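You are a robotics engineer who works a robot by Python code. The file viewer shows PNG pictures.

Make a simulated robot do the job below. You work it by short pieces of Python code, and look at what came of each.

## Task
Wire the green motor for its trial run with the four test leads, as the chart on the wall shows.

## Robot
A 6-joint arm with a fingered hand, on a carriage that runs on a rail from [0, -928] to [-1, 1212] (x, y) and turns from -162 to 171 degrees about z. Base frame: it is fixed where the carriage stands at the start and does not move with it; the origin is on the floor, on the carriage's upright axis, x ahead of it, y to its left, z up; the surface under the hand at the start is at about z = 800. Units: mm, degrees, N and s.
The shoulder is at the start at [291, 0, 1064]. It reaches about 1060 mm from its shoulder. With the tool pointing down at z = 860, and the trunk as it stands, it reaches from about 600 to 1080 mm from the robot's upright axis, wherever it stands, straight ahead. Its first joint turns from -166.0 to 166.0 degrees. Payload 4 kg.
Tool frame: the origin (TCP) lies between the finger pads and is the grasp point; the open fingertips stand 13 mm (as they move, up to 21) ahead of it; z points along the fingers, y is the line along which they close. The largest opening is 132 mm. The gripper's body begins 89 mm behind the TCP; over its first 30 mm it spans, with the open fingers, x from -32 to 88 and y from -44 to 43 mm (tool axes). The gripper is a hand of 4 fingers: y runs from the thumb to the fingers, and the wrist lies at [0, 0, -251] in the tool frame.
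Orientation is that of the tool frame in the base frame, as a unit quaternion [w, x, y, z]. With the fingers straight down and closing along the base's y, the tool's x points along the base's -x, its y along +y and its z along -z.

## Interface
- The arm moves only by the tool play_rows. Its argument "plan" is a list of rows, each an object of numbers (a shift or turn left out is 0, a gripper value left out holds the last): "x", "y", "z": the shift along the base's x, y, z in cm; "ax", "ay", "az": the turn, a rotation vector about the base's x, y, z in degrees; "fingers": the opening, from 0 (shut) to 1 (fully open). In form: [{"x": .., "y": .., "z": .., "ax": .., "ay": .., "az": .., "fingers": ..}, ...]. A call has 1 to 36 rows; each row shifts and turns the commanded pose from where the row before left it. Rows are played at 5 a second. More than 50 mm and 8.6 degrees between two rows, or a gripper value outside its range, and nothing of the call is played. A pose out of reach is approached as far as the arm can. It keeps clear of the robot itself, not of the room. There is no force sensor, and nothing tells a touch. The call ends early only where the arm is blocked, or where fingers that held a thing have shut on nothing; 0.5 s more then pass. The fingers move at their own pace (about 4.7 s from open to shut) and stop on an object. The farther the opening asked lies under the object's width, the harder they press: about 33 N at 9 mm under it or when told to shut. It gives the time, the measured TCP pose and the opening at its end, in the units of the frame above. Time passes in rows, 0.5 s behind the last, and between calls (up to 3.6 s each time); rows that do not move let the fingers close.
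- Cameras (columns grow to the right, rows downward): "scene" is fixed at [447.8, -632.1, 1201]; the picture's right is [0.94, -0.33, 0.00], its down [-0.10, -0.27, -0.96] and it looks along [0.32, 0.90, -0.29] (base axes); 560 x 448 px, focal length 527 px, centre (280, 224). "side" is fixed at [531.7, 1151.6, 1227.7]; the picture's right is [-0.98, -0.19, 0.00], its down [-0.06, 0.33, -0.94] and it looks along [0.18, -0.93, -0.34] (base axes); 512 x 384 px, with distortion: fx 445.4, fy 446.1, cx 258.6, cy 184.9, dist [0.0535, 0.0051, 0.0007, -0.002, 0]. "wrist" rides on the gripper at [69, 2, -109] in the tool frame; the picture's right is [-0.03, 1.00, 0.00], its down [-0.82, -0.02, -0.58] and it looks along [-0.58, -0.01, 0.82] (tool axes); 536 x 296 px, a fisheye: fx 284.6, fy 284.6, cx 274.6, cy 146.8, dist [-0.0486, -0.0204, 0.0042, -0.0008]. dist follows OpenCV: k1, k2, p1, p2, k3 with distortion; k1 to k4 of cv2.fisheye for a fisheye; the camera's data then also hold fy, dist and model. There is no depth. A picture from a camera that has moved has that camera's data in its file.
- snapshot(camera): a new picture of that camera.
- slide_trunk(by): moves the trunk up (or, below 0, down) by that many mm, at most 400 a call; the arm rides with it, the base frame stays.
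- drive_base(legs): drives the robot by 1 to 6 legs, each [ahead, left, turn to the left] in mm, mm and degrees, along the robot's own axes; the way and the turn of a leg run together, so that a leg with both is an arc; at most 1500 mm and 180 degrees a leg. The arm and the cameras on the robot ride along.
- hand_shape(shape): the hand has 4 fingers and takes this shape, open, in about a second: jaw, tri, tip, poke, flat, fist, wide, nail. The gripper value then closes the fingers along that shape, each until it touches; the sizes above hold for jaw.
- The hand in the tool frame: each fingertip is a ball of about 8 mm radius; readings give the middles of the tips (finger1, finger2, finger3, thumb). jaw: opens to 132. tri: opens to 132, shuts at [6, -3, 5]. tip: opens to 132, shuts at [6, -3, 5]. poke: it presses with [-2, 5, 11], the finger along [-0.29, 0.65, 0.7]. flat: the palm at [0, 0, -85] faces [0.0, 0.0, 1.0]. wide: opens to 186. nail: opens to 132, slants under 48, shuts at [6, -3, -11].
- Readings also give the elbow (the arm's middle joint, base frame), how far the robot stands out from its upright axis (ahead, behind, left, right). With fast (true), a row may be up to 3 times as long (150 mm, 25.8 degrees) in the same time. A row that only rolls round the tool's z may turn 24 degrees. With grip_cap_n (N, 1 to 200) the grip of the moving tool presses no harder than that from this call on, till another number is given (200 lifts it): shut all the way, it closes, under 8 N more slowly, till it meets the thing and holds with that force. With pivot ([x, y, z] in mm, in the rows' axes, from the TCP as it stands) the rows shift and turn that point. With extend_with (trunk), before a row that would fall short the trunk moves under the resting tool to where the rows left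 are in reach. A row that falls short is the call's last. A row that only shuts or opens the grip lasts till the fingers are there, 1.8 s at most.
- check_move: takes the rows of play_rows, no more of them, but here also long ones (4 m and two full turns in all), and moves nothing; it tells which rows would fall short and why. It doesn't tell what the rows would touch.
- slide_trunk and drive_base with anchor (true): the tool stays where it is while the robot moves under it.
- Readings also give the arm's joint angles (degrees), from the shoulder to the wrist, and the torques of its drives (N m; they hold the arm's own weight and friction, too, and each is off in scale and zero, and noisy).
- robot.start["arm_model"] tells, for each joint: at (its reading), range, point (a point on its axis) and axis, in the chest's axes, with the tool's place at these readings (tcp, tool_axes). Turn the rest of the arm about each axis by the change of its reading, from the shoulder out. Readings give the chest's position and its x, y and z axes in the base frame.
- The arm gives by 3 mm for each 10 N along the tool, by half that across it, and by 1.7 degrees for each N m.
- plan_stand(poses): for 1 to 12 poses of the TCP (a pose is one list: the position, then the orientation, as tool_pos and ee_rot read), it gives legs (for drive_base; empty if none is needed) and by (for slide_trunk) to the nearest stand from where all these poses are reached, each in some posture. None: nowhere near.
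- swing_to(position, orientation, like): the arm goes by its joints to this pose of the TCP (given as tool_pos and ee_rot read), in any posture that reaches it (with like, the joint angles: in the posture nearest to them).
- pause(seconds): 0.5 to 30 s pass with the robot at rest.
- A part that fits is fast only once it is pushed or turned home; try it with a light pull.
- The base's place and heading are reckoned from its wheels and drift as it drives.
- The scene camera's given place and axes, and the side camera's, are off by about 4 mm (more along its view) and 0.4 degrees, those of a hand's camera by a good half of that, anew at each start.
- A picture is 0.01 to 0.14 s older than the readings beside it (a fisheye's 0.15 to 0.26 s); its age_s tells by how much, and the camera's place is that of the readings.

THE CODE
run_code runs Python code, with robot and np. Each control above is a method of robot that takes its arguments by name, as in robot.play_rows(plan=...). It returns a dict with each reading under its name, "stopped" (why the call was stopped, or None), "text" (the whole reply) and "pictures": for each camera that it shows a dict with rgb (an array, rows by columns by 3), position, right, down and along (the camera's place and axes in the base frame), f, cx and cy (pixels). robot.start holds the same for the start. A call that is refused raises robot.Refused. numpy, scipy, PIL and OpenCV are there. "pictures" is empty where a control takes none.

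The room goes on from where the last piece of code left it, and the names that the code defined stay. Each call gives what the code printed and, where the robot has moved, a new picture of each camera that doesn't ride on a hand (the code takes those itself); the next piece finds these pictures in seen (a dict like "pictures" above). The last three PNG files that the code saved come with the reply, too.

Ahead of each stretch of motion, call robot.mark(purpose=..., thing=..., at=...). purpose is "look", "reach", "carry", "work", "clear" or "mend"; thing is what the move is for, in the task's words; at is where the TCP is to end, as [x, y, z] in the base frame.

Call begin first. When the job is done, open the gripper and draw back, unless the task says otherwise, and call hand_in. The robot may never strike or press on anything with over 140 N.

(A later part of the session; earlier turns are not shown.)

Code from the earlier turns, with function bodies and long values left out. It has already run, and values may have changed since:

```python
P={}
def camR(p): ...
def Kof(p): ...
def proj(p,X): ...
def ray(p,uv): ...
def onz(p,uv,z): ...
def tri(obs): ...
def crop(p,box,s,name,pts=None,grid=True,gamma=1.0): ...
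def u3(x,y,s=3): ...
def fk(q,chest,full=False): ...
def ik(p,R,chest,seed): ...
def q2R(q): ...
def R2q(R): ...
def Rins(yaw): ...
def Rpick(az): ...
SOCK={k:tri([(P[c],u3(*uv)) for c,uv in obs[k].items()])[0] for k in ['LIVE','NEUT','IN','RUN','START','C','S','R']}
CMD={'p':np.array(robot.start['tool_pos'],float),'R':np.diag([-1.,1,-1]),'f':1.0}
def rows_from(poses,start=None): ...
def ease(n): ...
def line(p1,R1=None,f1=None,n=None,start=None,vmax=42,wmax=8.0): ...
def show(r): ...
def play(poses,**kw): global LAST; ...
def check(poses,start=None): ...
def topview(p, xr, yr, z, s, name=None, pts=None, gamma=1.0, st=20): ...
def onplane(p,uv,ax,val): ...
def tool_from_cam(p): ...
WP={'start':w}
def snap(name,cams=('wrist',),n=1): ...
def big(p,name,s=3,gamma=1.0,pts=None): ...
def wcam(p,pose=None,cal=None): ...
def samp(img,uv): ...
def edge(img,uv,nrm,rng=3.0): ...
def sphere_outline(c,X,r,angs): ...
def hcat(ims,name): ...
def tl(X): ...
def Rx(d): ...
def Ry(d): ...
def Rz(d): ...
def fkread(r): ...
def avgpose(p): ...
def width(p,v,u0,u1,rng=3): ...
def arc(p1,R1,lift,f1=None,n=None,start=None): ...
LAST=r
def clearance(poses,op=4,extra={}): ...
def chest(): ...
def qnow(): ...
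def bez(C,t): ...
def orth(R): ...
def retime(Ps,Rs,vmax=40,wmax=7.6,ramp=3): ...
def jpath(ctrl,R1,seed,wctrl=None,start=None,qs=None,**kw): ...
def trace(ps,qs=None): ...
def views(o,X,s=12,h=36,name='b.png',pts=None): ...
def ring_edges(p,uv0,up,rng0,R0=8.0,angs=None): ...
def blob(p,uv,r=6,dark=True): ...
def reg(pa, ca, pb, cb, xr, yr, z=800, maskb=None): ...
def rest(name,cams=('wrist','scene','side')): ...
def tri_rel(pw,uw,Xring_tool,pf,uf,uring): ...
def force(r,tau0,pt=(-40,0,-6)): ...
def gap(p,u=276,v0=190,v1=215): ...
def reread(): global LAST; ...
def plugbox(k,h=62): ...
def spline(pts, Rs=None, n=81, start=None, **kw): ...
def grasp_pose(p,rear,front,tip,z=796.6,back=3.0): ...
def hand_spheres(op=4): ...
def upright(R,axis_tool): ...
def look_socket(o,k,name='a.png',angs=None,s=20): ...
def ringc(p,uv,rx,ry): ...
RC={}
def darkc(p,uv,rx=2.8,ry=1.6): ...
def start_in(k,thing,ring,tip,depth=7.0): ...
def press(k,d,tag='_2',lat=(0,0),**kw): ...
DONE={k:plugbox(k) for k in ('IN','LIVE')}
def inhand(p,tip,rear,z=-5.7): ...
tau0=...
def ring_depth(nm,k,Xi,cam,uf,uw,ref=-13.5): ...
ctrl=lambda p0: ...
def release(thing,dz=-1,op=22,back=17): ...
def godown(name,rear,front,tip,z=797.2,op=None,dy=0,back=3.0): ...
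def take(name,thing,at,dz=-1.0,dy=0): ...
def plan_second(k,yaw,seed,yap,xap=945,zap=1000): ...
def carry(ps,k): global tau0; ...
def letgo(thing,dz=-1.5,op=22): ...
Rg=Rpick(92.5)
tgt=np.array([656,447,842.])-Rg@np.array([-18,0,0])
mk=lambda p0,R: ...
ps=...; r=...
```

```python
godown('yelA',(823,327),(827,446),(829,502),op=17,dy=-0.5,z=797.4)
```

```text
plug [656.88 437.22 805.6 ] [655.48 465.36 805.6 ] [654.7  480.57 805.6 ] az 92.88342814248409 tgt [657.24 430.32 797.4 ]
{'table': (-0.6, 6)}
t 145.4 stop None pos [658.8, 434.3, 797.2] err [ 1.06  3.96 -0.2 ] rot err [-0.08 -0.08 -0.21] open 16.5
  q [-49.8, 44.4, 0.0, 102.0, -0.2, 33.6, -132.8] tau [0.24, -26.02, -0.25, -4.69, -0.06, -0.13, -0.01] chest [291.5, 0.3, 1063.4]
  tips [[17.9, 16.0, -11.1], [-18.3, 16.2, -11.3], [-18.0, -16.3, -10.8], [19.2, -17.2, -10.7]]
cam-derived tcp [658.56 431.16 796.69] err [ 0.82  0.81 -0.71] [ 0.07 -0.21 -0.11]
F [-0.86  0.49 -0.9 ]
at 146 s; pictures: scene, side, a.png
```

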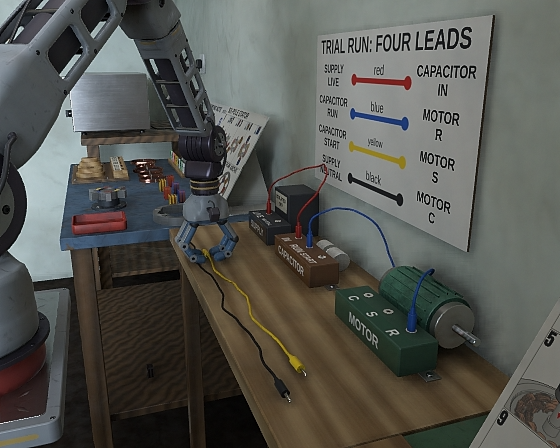

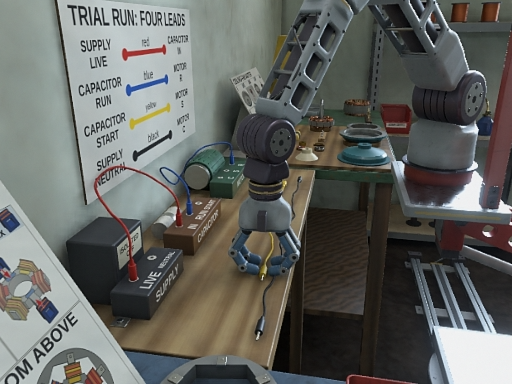

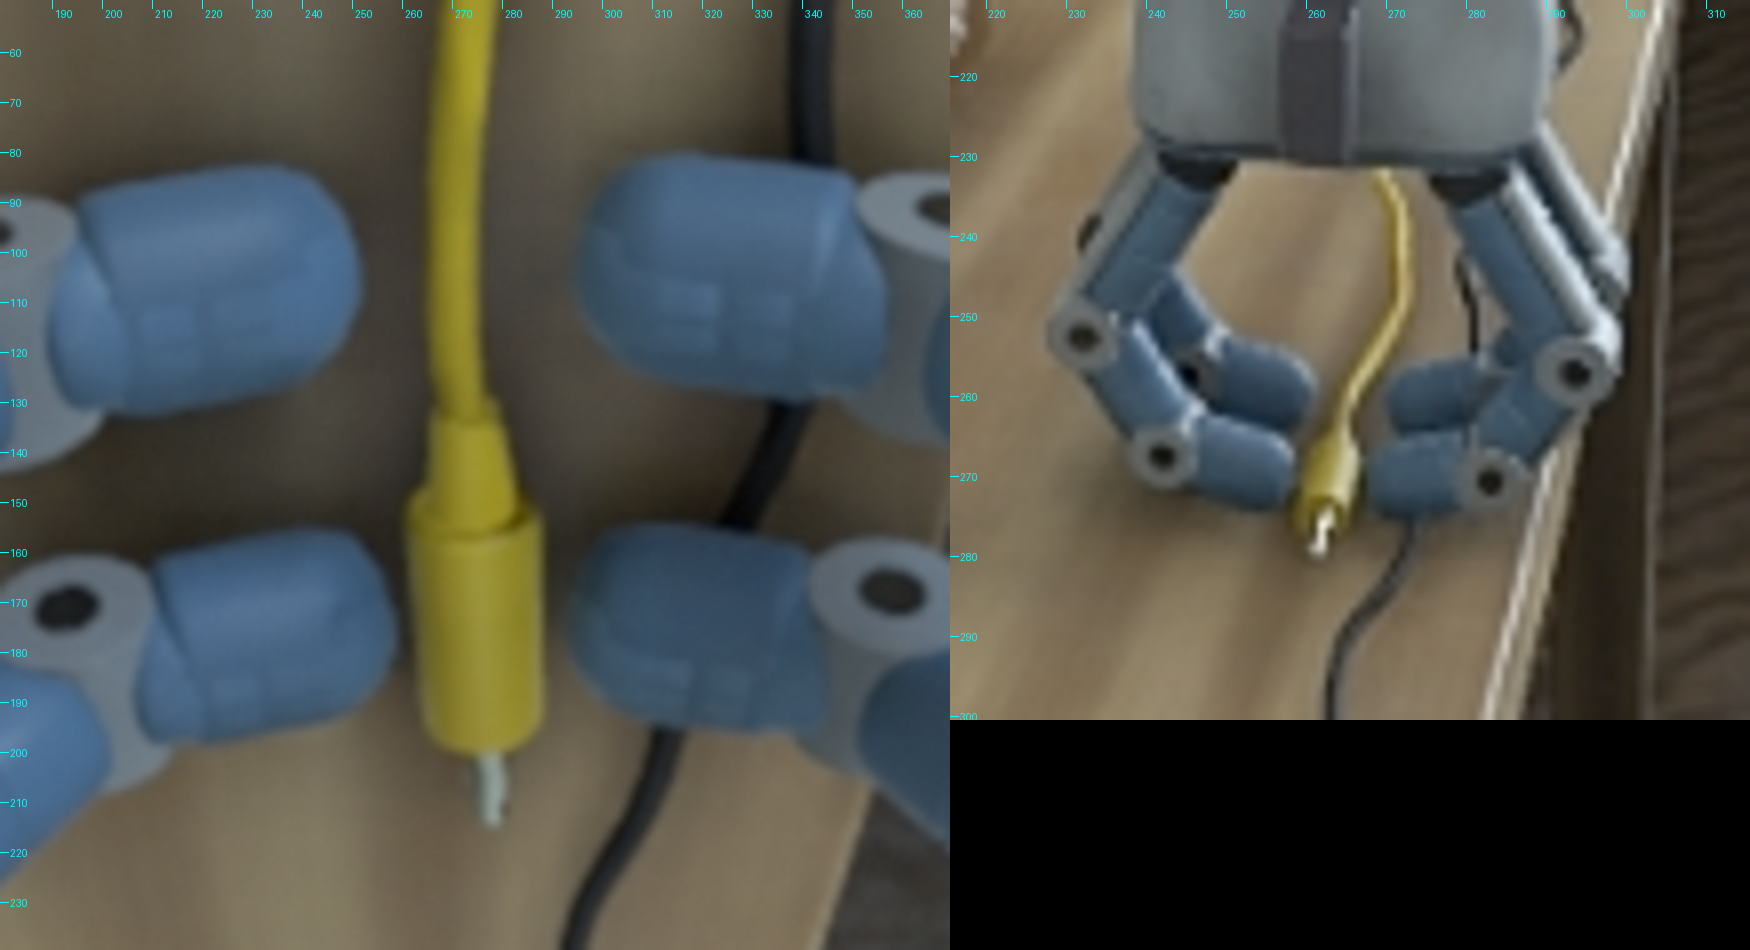

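```python
o=take('yelA','yellow lead, plug for CAPACITOR START',[851,248,876],dz=-1.3)
DONE['RUNcord']=([860,240,900],[930,310,950])
TIP,AX=inhand(WP['yelA_lift'],(278,215.5),(274.3,154.5),-5.7)
R1=upright(Rins(3),AX); pre=SOCK['START']*[1,1,0]+[1.0,0,845+9]-R1@TIP; p0=CMD['p']
ps=jpath([[p0[0]+15,p0[1]-15,900],[760,270,960],pre+[-15,0,40],pre],R1,[-38,55,128,-145,92,-87],wctrl=[[.15,.15,.15],[.95,.95,.95],[1,1,1]])
print(len(ps),clearance(ps,4,DONE)); trace(ps); r=check(ps)
```

```text
t 147.9 stop None pos [658.4, 434.4, 797.1] err [0.66 4.06 1.  ] rot err [-0.    0.16  0.2 ] open 3.1
  q [-49.7, 44.4, 0.0, 101.9, 0.2, 33.7, -133.5] tau [1.12, -23.97, -0.43, -4.96, -0.17, -0.35, 0.17] chest [291.4, 0.2, 1063.4]
  tips [[18.2, 6.6, -10.9], [-18.1, 13.6, -11.2], [-17.7, -10.2, -10.8], [19.3, -8.3, -11.1]]
cam-derived tcp [656.86 431.48 796.78] err [-0.88  1.14  0.68] [0.15 0.12 0.2 ]
t 149.5 stop None pos [657.4, 432.6, 822.8] err [-0.34  2.26 -1.3 ] rot err [0.08 0.08 0.12] open 1.5
  q [-49.7, 41.7, 0.0, 102.1, 0.1, 36.1, -133.4] tau [-0.84, -26.46, 0.54, -6.14, 0.0, 0.08, 0.14] chest [291.5, 0.3, 1063.3]
  tips [[18.4, 6.6, -10.2], [-18.1, 13.3, -10.9], [-17.7, -10.2, -10.8], [19.0, -7.9, -10.0]]
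cam-derived tcp [657.4  430.79 822.54] err [-0.33  0.45 -1.56] [ 0.2  -0.08  0.15]
tip [-52.06   0.75  -5.7 ] rear [-9.11 -0.16 -6.5 ]
q [ -49.59   41.36  102.38   -0.     36.25 -133.3 ] -> [ -37.14   52.78  129.3  -145.89   90.67  -87.61] 0.0
qmin [ -61.93   38.2   101.77 -145.89   36.25 -133.3 ] qmax [-37.14  52.78 133.21  -0.    90.67 -87.61]
22 {'table': (26.8, 0), 'cap': (10.1, 21), 'cyl': (24.1, 21), 'RUN': (11.7, 21), 'RUNcord': (9.3, 21)}
[659. 429. 828.] [ -50.   41.  102.   -1.   37. -133.] 0.0 z [ 0.01 -0.01 -1.  ] x [ 0.06 -1.    0.01]
[661. 426. 838.] [ -50.   40.  102.   -5.   38. -132.] 0.0 z [ 0.04 -0.04 -1.  ] x [ 0.11 -0.99  0.04]
[666. 420. 850.] [ -52.   39.  102.  -11.   40. -130.] 0.0 z [ 0.09 -0.09 -0.99] x [ 0.17 -0.98  0.11]
[672. 412. 861.] [ -53.   39.  102.  -19.   43. -127.] 0.0 z [ 0.15 -0.16 -0.98] x [ 0.23 -0.95  0.19]
[677. 404. 870.] [ -54.   38.  102.  -26.   46. -125.] 0.0 z [ 0.22 -0.22 -0.95] x [ 0.29 -0.92  0.28]
[683. 397. 877.] [ -56.   38.  102.  -32.   48. -123.] 0.0 z [ 0.3  -0.28 -0.91] x [ 0.33 -0.87  0.37]
[689. 389. 884.] [ -57.   38.  103.  -39.   51. -121.] 0.0 z [ 0.37 -0.33 -0.87] x [ 0.36 -0.81  0.46]
[695. 381. 891.] [ -58.   39.  104.  -46.   53. -119.] 0.0 z [ 0.45 -0.37 -0.82] x [ 0.38 -0.75  0.54]
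[701. 373. 896.] [ -60.   39.  105.  -52.   56. -117.] 0.0 z [ 0.52 -0.4  -0.75] x [ 0.39 -0.68  0.63]
[707. 366. 902.] [ -61.   39.  107.  -59.   58. -115.] 0.0 z [ 0.59 -0.42 -0.69] x [ 0.38 -0.6   0.7 ]
[713. 358. 907.] [ -61.   40.  109.  -65.   60. -113.] 0.0 z [ 0.66 -0.43 -0.61] x [ 0.37 -0.52  0.77]
[720. 350. 911.] [ -62.   41.  111.  -71.   63. -111.] 0.0 z [ 0.73 -0.43 -0.54] x [ 0.36 -0.43  0.83]
[727. 341. 916.] [ -62.   41.  114.  -78.   65. -109.] 0.0 z [ 0.79 -0.41 -0.46] x [ 0.33 -0.34  0.88]
[735. 332. 920.] [ -62.   42.  117.  -85.   68. -107.] 0.0 z [ 0.84 -0.38 -0.38] x [ 0.3  -0.25  0.92]
[744. 323. 925.] [ -61.   43.  120.  -93.   71. -104.] 0.0 z [ 0.89 -0.34 -0.3 ] x [ 0.26 -0.17  0.95]
[754. 312. 929.] [ -59.   43.  124. -101.   74. -102.] 0.0 z [ 0.93 -0.28 -0.23] x [ 0.21 -0.09  0.97]
[767. 299. 933.] [ -56.   44.  127. -111.   78.  -99.] 0.0 z [ 0.97 -0.2  -0.16] x [ 0.16 -0.02  0.99]
[785. 283. 936.] [ -51.   45.  131. -122.   82.  -95.] 0.0 z [ 0.99 -0.1  -0.1 ] x [0.11 0.02 0.99]
[812. 264. 935.] [ -44.   47.  133. -136.   87.  -91.] 0.0 z [ 1.    0.   -0.05] x [0.05 0.01 1.  ]
[837. 251. 924.] [ -39.   50.  132. -144.   90.  -88.] 0.0 z [ 1.    0.05 -0.02] x [ 0.02 -0.01  1.  ]
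[849. 248. 911.] [ -37.   52.  130. -146.   91.  -88.] 0.0 z [ 1.    0.05 -0.02] x [ 0.02 -0.02  1.  ]
[852. 248. 906.] [ -37.   53.  129. -146.   91.  -88.] 0.0 z [ 1.    0.05 -0.02] x [ 0.02 -0.02  1.  ]
every row is in reach
fingertips at the last pose, as now bent (base frame): [[843.0, 242.0, 922.0], [842.0, 237.0, 886.0], [841.0, 259.0, 887.0], [842.0, 257.0, 924.0]]
at 150 s; pictures: scene, side, a.png
```

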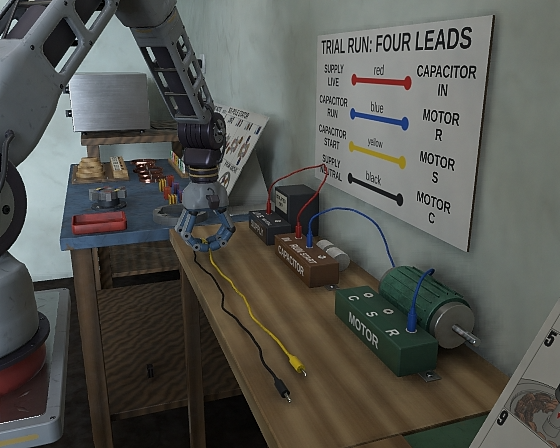

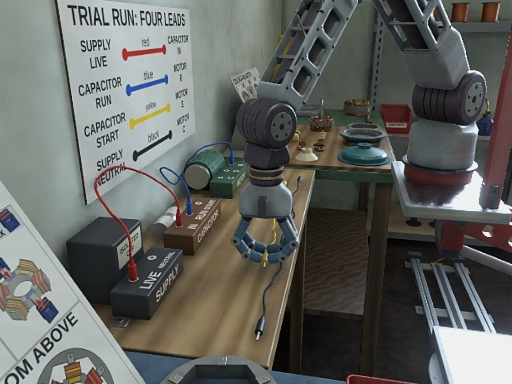

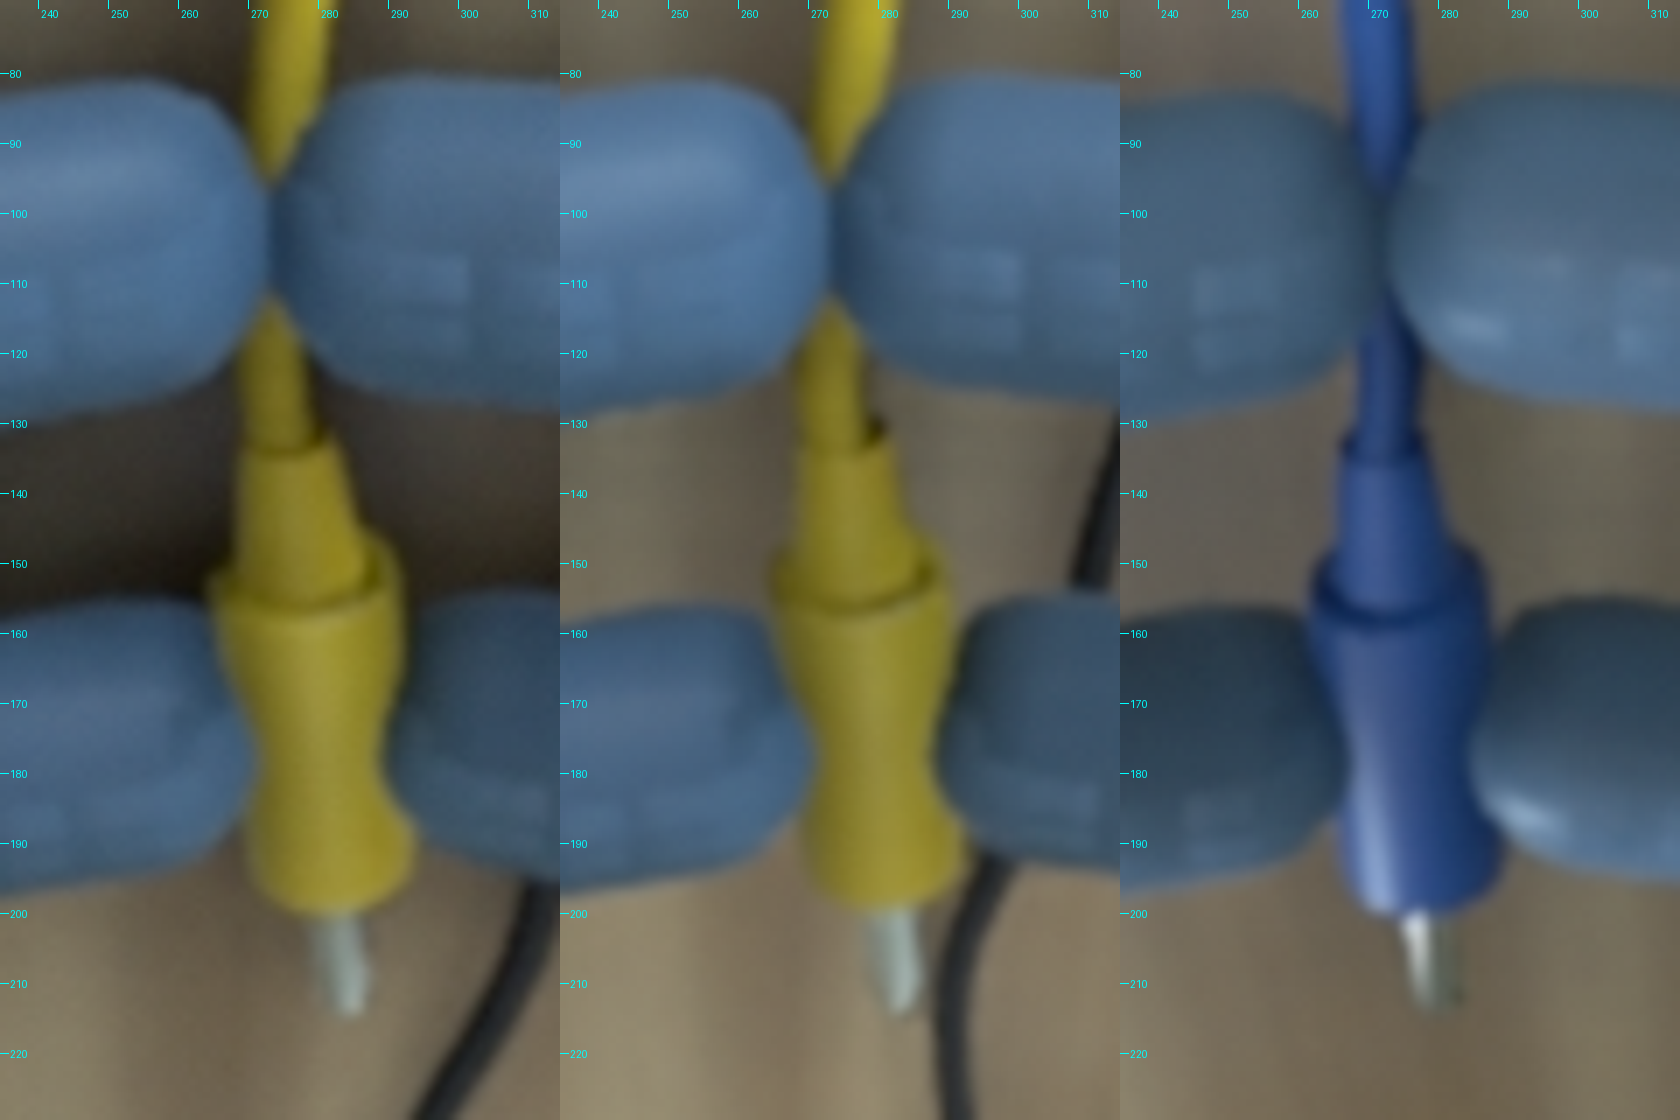

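```python
TIP,AX=inhand(WP['yelA_lift'],(283.0,213.3),(277.4,151.5),-5.4)
R1=upright(Rins(3),AX); pre=SOCK['START']*[1,1,0]+[1.0,0,845+9]-R1@TIP; p0=CMD['p']
ps=jpath([[p0[0]+15,p0[1]-15,900],[760,270,960],pre+[-15,0,40],pre],R1,[-38,55,128,-145,92,-87],wctrl=[[.15,.15,.15],[.95,.95,.95],[1,1,1]])
print(len(ps),clearance(ps,4,DONE)); r=check(ps)
if 'every row is in reach' in r['text']: Xi,Xh=carry(ps,'START')
```

```text
tip [-50.61   3.54  -5.4 ] rear [-7.68  1.27 -6.2 ]
q [ -49.59   41.36  102.38   -0.     36.25 -133.3 ] -> [ -37.31   52.98  129.16 -145.74   90.72  -85.77] 0.0
qmin [ -61.95   38.21  101.76 -145.74   36.25 -133.3 ] qmax [-37.31  52.98 133.09  -0.    90.72 -85.77]
22 {'table': (26.9, 0), 'cap': (8.8, 21), 'cyl': (22.9, 21), 'RUN': (10.6, 21), 'RUNcord': (9.6, 21)}
every row is in reach
fingertips at the last pose, as now bent (base frame): [[843.0, 242.0, 921.0], [841.0, 238.0, 885.0], [840.0, 261.0, 886.0], [842.0, 257.0, 923.0]]
t 154.3 stop None pos [850.3, 251.8, 902.7] err [-1.33  2.69 -1.92] rot err [0.09 0.07 0.08] open 0.0
  q [-37.5, 53.3, 0.0, 128.9, -145.7, 90.7, -85.7] tau [-0.08, -26.15, -0.46, -1.98, 0.15, 1.2, 0.08] chest [291.5, 0.3, 1063.4]
  tips [[18.4, 5.7, -11.1], [-18.3, 13.0, -11.7], [-18.4, -9.4, -11.9], [18.0, -7.6, -10.0]]
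cam-derived tcp [851.33 249.32 902.99] err [-0.3   0.21 -1.62] [-0.1   0.15  0.23]
ring by size [-59.48   4.66  -2.55] by height [-59.51   4.66  -2.52] [284.91 219.54] 0.06
at 157 s; pictures: scene, side, a.png, b.png
```

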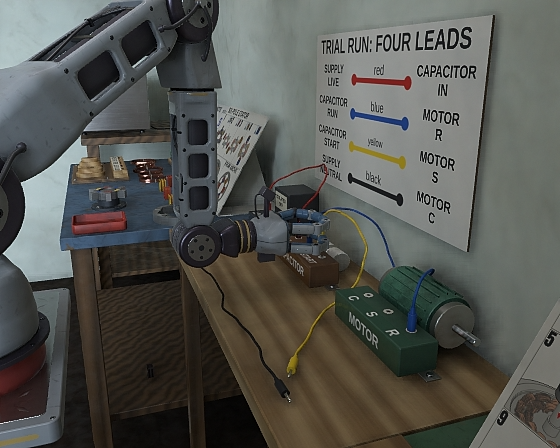

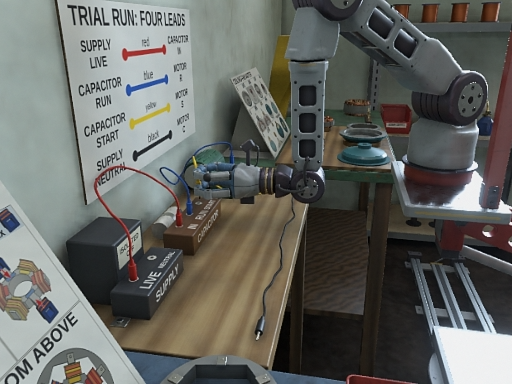

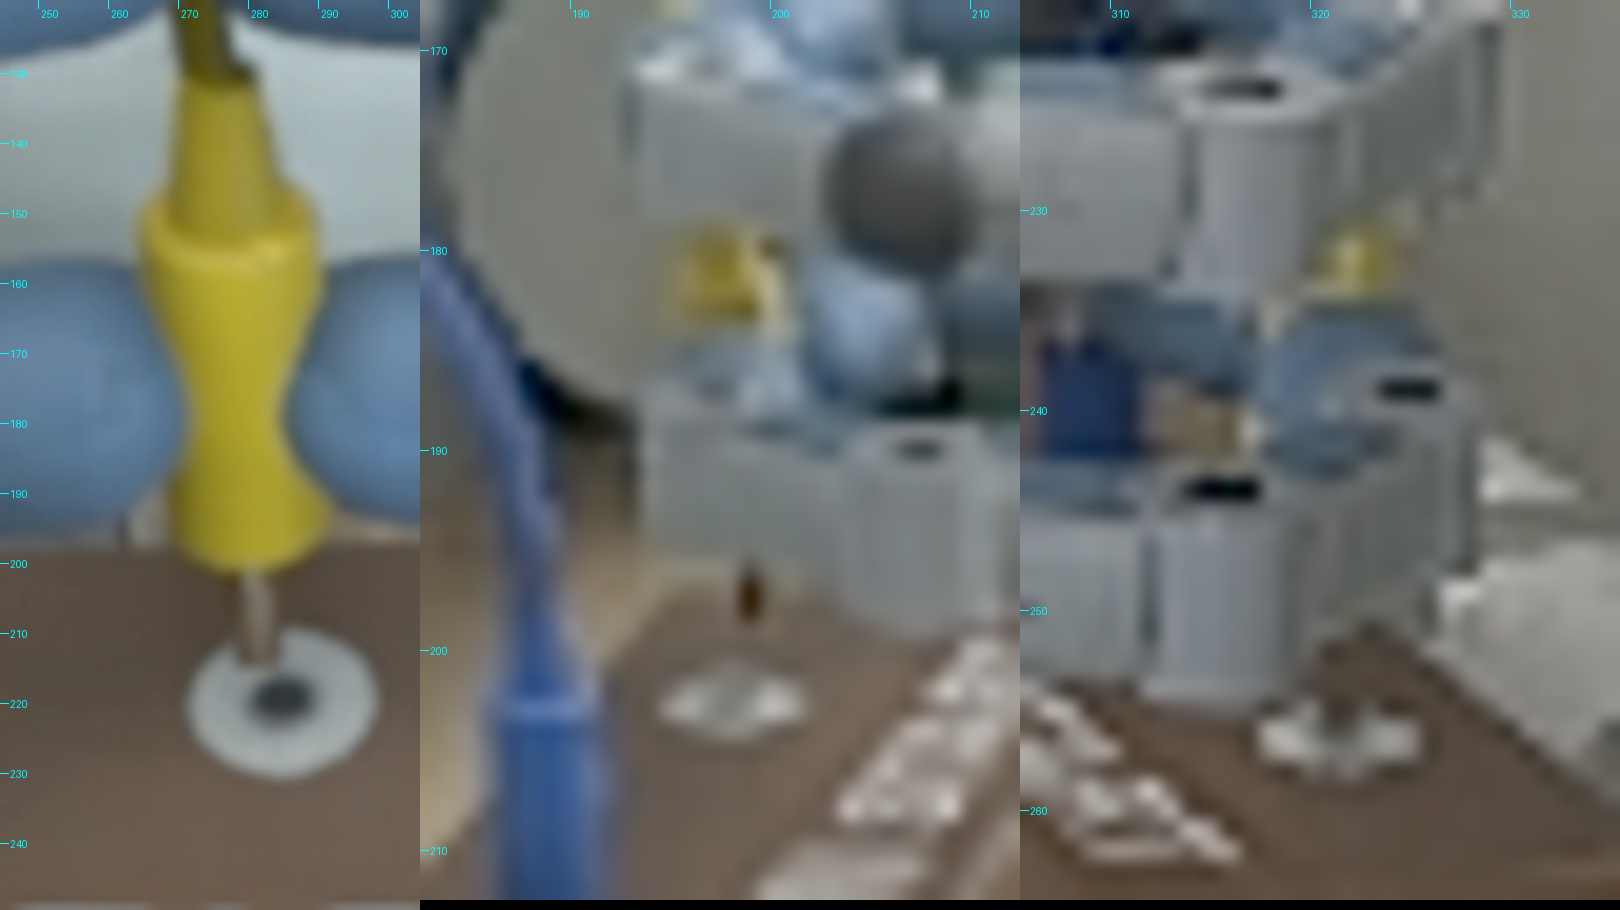

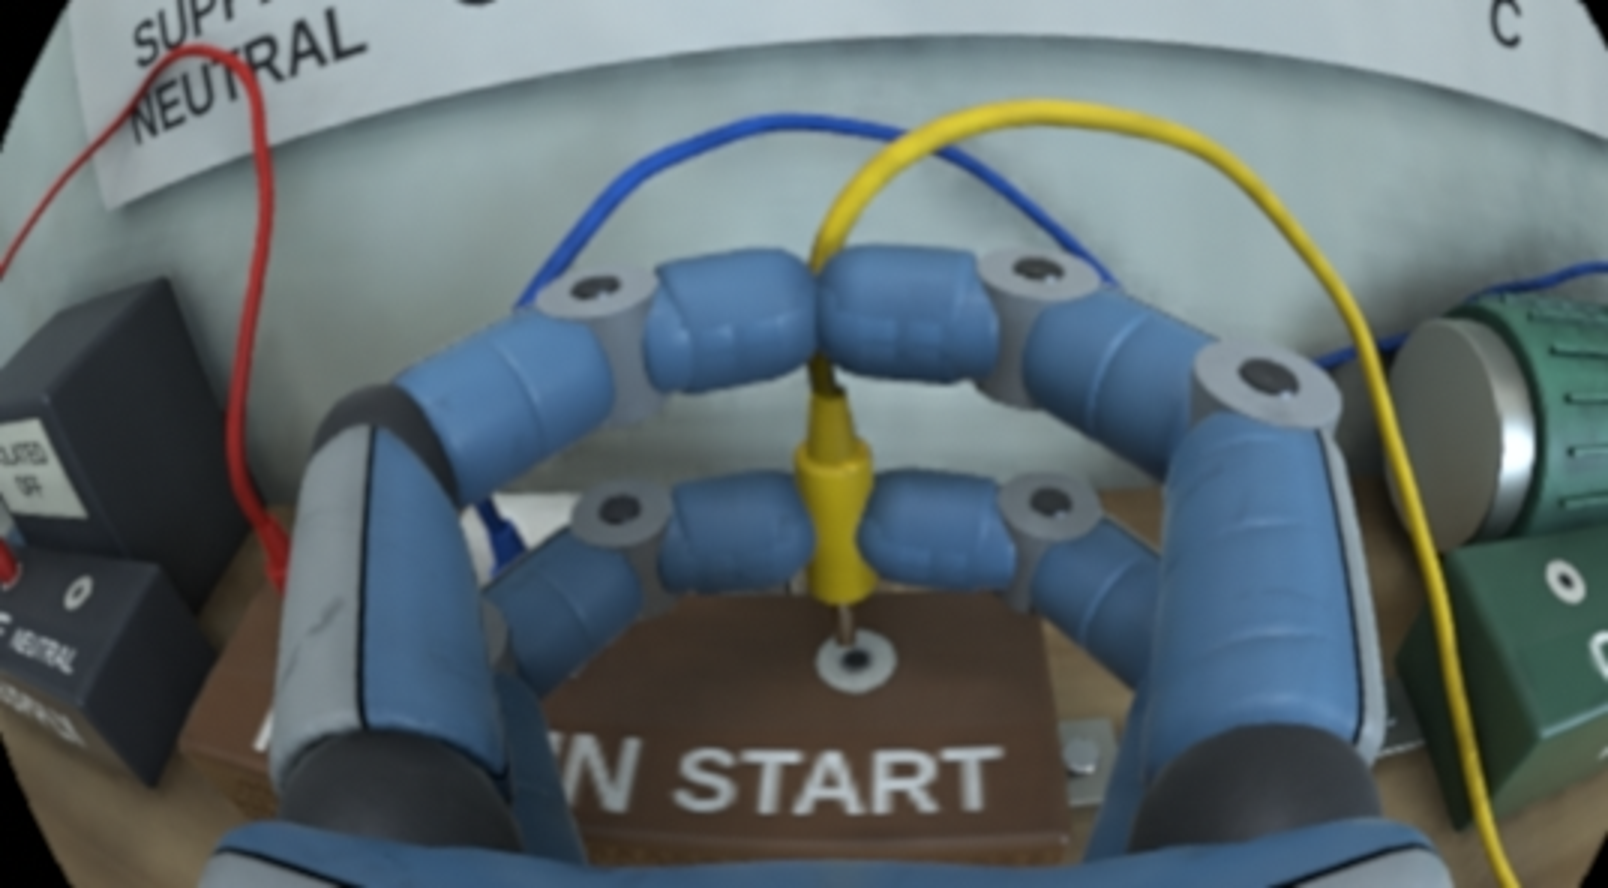

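```python
Xs=ring_depth('START_pre','START',Xi,'scene',(324.9,239),(1050,502))
ring=(Xs+2*Xi)/3; p=WP['START_pre']
t1=tri_rel(p,(281.6,213.5),ring,P['side'],(199.0,198.2),RC['side','START']);print(ring,t1)
tip=onplane(wcam(p),(281.6,214),2,t1[0][2]*.7-5.5*.3);print(tip)
o=start_in('START','yellow plug into CAPACITOR START',ring,tip)
```

```text
screw [325.03 238.98] [349.64 166.73] (array([-11.34,  33.55, -13.5 ]), [array([-0. , -0.6]), array([-0.1,  0.1])]) ring [-59.41   4.66  -2.6 ]
[-59.45   4.66  -2.56] (array([-48.38,   2.75,  -6.38]), [array([-0. , -1.5]), array([0.3, 0.2])])
[-50.37   2.75  -6.11]
shift [ 3.45 -1.24 -0.  ] height 9.240815396551335
t 159.1 stop None pos [855.5, 249.9, 887.9] err [ 0.42  2.03 -0.48] rot err [0.01 0.06 0.33] open 0.0
  q [-37.0, 55.6, 0.0, 127.5, -146.2, 91.4, -85.2] tau [-0.08, -24.35, 0.03, -0.56, 0.13, 0.34, 0.21] chest [291.5, 0.3, 1063.4]
  tips [[17.9, 5.7, -9.6], [-18.3, 13.0, -11.7], [-18.4, -9.4, -11.9], [18.0, -7.6, -10.0]]
cam-derived tcp [854.52 248.2  887.16] err [-0.56  0.33 -1.22] [-0.02  0.22  0.28]
F [ 3.82 -0.43 -1.42]
ring by size [-46.39   2.41  -6.42] by height [-43.49   2.4   -9.04] [280.92 209.64] 0.05
at 160 s; pictures: scene, side, a.png
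```

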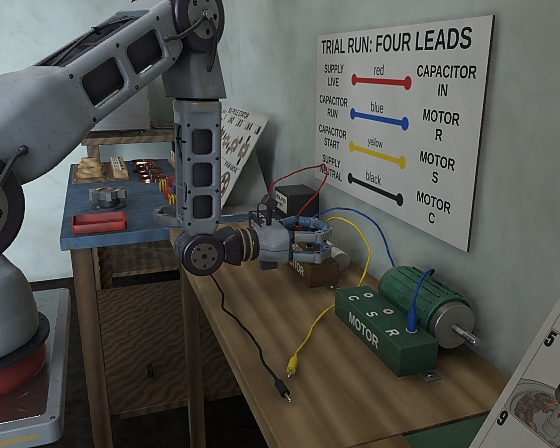

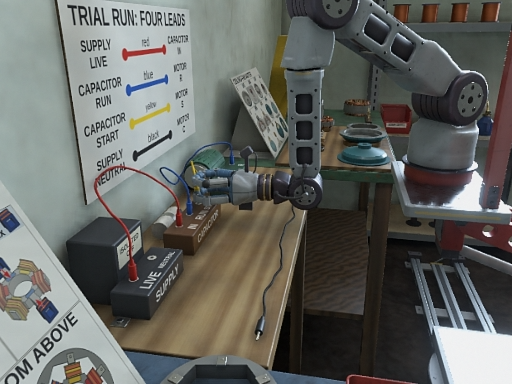

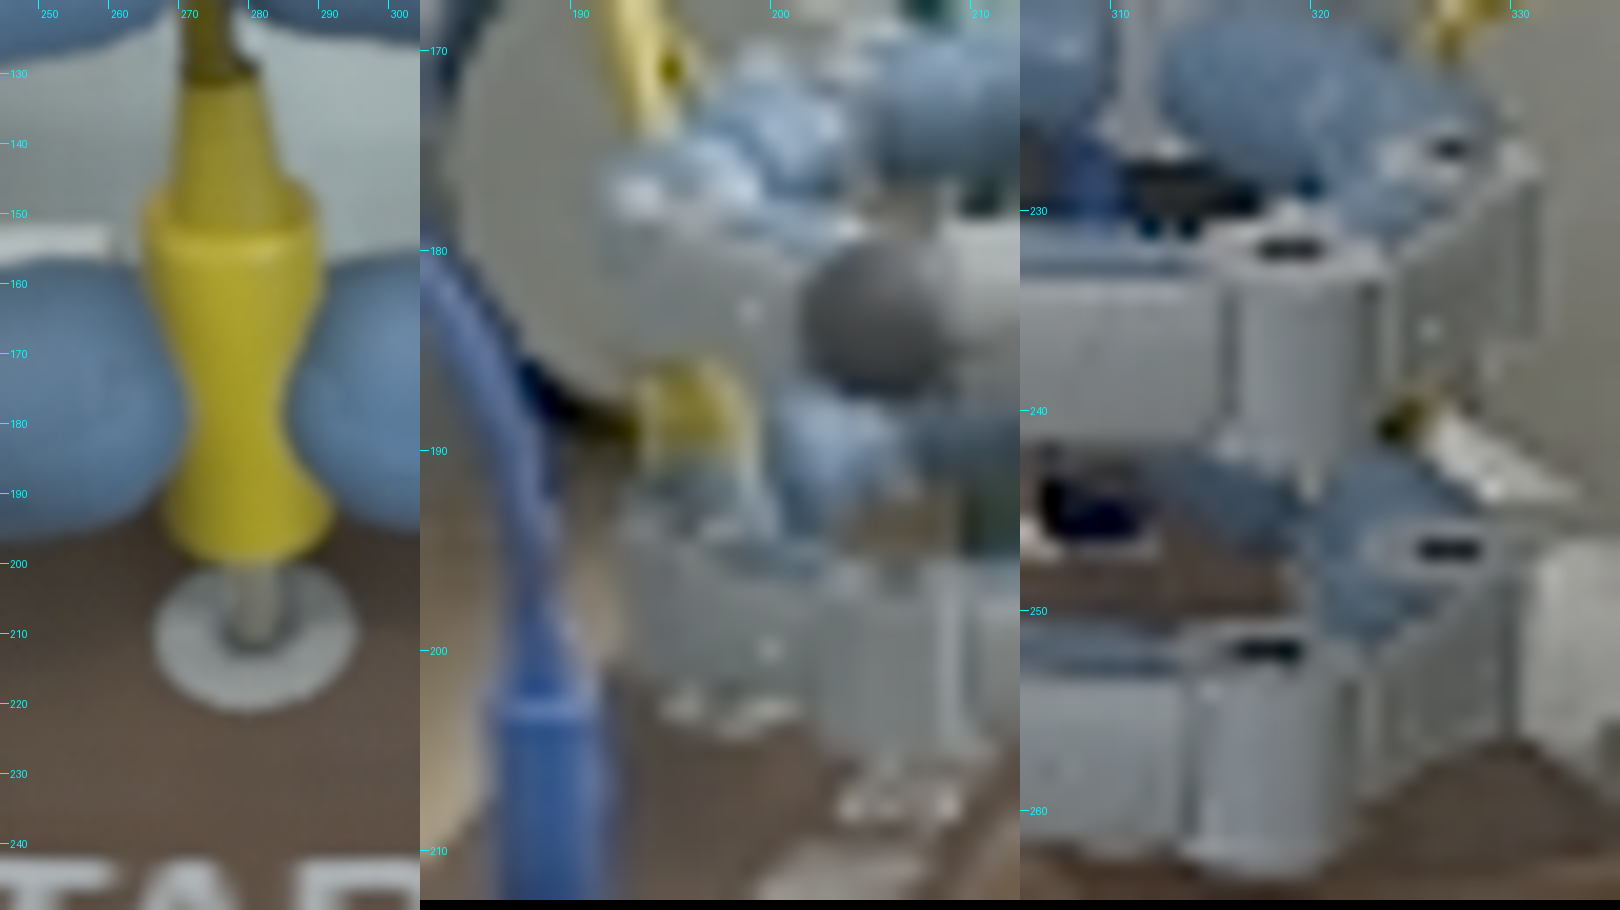

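```python
F=press('START',17,lat=(-0.2,-0.8),grip_cap_n=22); print(gap(WP['START_2'],279))
```

```text
t 161.5 stop None pos [854.6, 249.3, 874.7] err [0.33 1.27 3.3 ] rot err [ 0.1  -0.09  0.24] open 0.0
  q [-37.1, 57.6, 0.0, 126.7, -146.2, 92.6, -84.4] tau [1.25, -17.67, -0.52, 1.45, 0.35, -1.76, 0.18] chest [290.8, 0.1, 1065.1]
  tips [[17.9, 5.7, -9.6], [-17.5, 11.5, -10.8], [-18.8, -9.7, -11.7], [18.0, -7.6, -10.0]]
cam-derived tcp [852.32 248.29 874.3 ] err [-1.95  0.26  2.9 ] [-0.   -0.01  0.2 ]
F [13.93 -2.42 -3.39] edges [(196.3, 21.5), (198.4, 12.8), (204.6, 24.1)]
[(196.5, 28.4), (198.6, 13.7), (201.7, 4.7), (205.0, 31.1)]
at 162 s; pictures: scene, side, a.png
```

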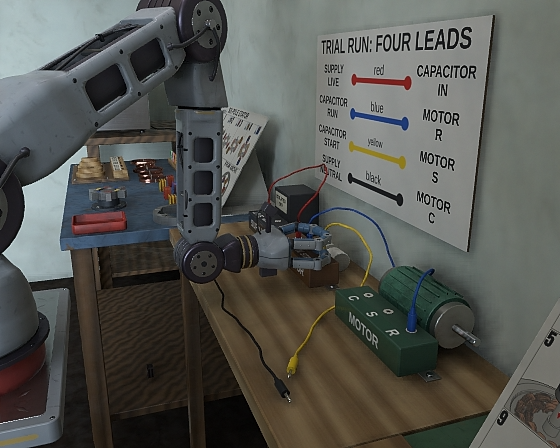

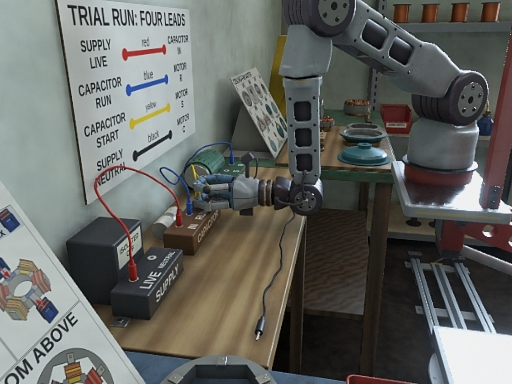

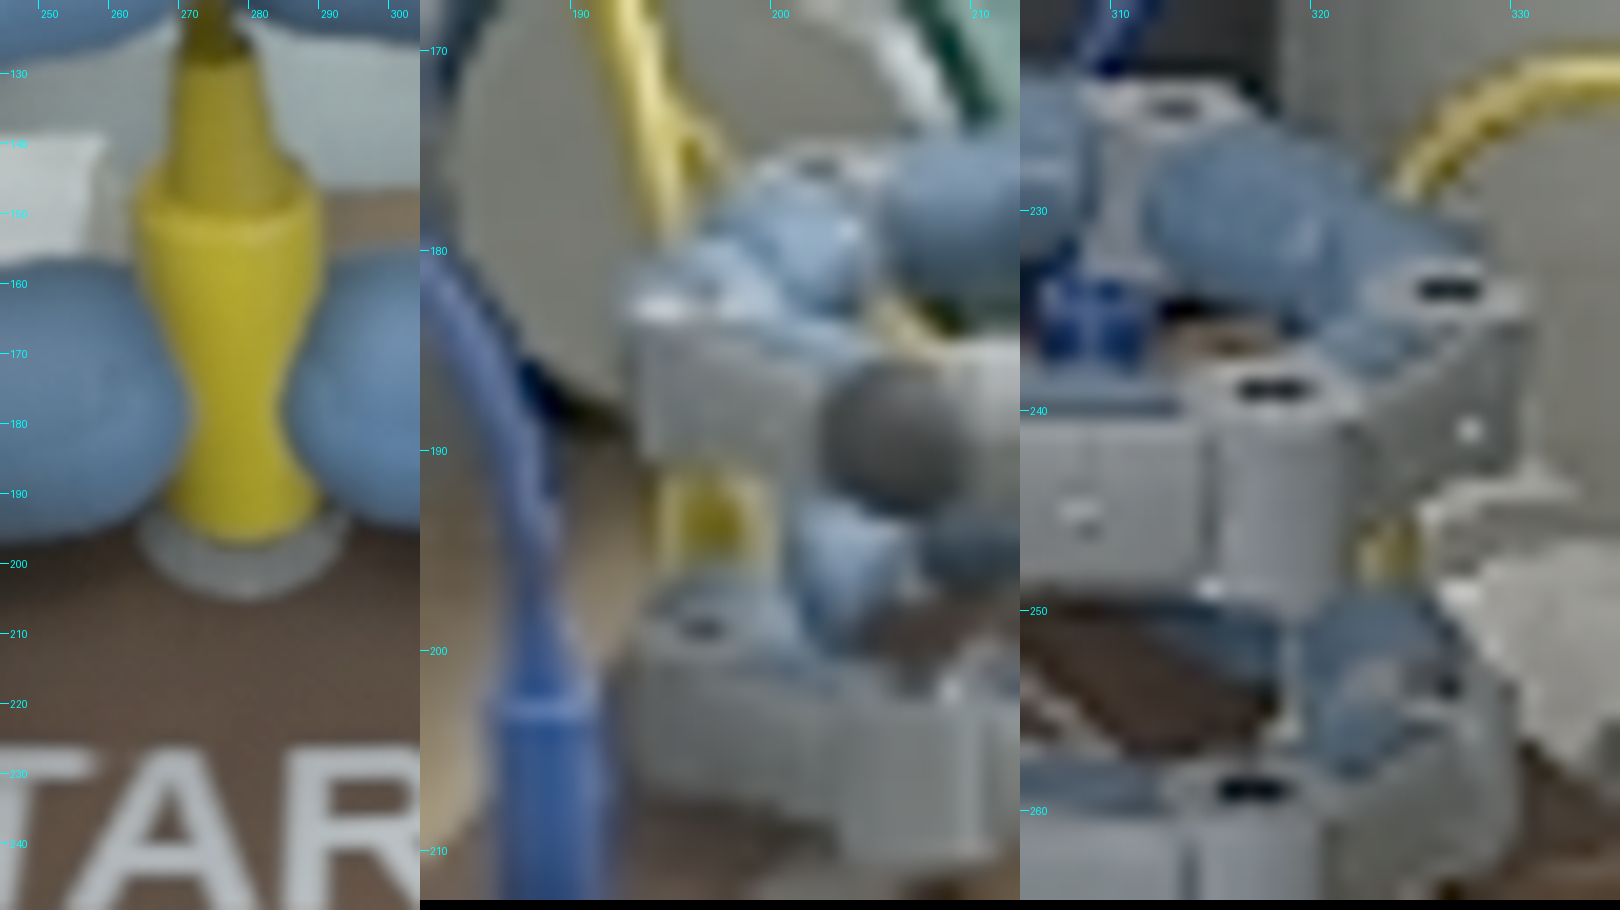

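```python
def straighten(k,roll,pitch,lat,d,tag,piv=(-36,1.5,-6)):
    # roll>0 moves the top toward tool +y, pitch>0 moves the top toward tool +z
    R=CMD['R'];p0=CMD['p'];piv=np.array(piv,float);X=p0+R@piv; ps=[]; n=max(1,int(np.ceil(d/1.6)))
    for a,z in [(.5,-.5),(1,-.5)]+[(1,d*(i+1)/n) for i in range(n)]:
        Rn=R@Rz(roll*a)@Ry(-pitch*a); ps.append((X-Rn@piv+R@np.array([0,lat[0],lat[1]])*a+[0,0,-z],Rn,0.0))
    play(ps); o=rest(k+tag); reread(); F=force(LAST,tau0); print('F',F,'edges',gap(o['wrist'],278))
    ims=[crop(o['wrist'],(245,120,305,250),7,None,gamma=.7)]
    for cam in ('side','scene'):
        u,v=np.round(proj(o[cam],SOCK[k])).astype(int); ims.append(crop(o[cam],(u-16,v-36,u+14,v+9),20,None,gamma=.65))
    hcat(ims,'a.png'); return F
F=straighten('START',-2.0,-1.0,(0,-0.8),3.3,'_3')
```

```text
t 163.1 stop None pos [853.7, 251.3, 875.2] err [0.92 2.1  6.98] rot err [ 0.13 -0.25  0.23] open 0.0
  q [-37.3, 58.5, 0.0, 126.2, -145.8, 94.1, -86.2] tau [1.08, -14.4, -0.3, 1.37, -0.26, -3.41, 0.2] chest [290.6, -0.1, 1065.3]
  tips [[17.9, 5.7, -9.6], [-17.5, 11.2, -11.7], [-17.7, -9.3, -11.7], [18.0, -7.6, -10.0]]
cam-derived tcp [851.37 249.7  874.41] err [-1.41  0.5   6.19] [ 0.09 -0.25  0.19]
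F [20.46  0.33 -4.85] edges [(196.1, 22.9), (199.8, 43.6)]
at 164 s; pictures: scene, side, a.png
```

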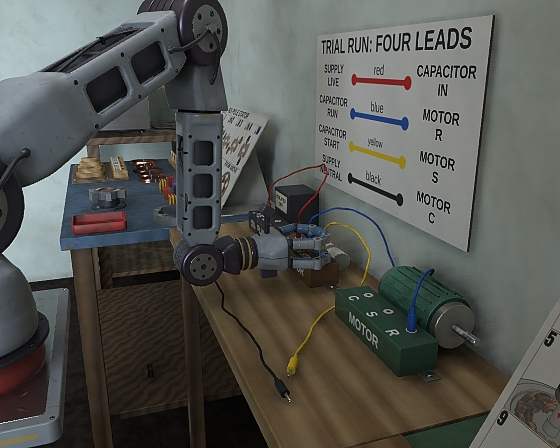

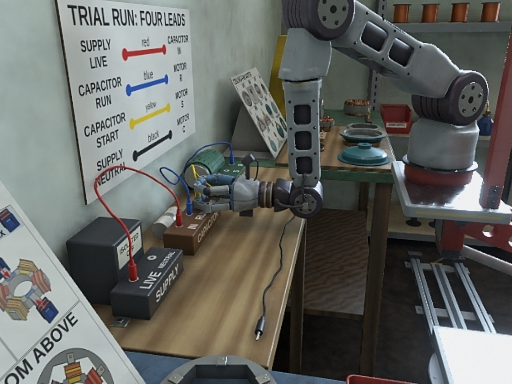

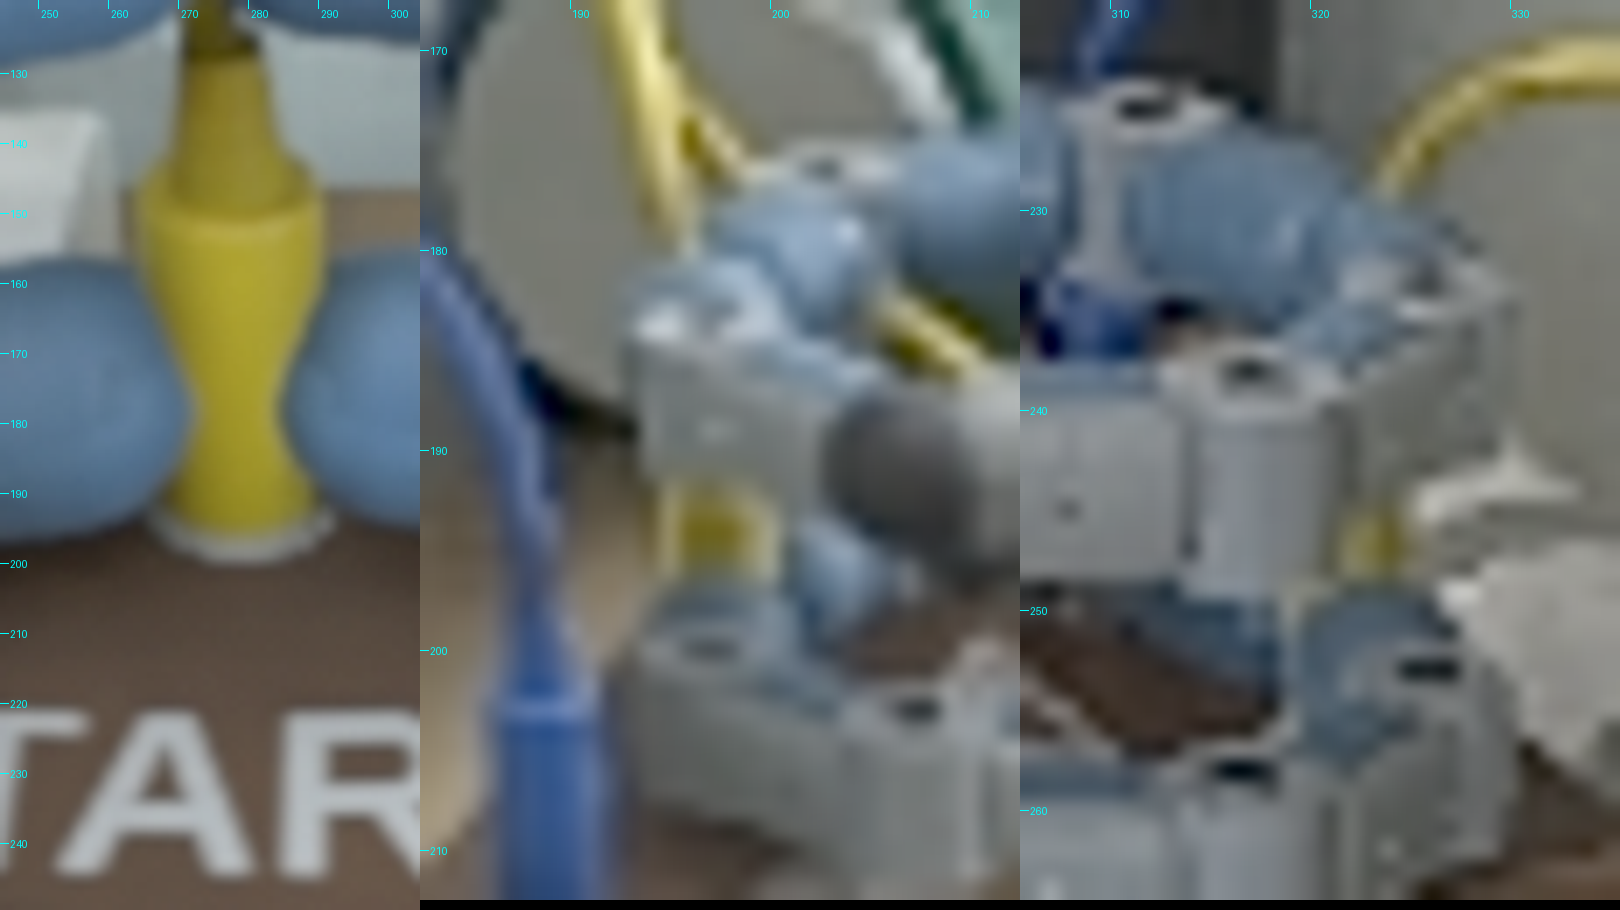

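```python
F=press('START',-8.6,'_4',lat=(0,-0.4))
s=WP['START_4_scene']; hcat([crop(s,(250,300,360,410),8,None,gamma=.8),topview(s,(600,820),(-120,120),805,4,None,gamma=.8)],'b.png')
```

```text
t 164.5 stop None pos [852.9, 251.1, 875.0] err [ 0.52  1.92 -1.82] rot err [0.04 0.15 0.32] open 0.0
  q [-37.3, 58.1, 0.0, 126.6, -145.9, 93.7, -86.4] tau [1.86, -27.77, -0.25, -2.08, 0.35, 1.78, 0.12] chest [291.3, 0.2, 1064.9]
  tips [[17.9, 5.7, -9.6], [-18.0, 11.2, -10.4], [-17.7, -10.4, -11.7], [18.0, -7.6, -10.0]]
cam-derived tcp [852.3  249.33 876.29] err [-0.07  0.15 -0.53] [0.04 0.12 0.29]
F [-1.82 -1.84 -2.58] edges [(196.0, 19.8), (199.7, 36.4)]
at 165 s; pictures: scene, side, a.png, b.png
```

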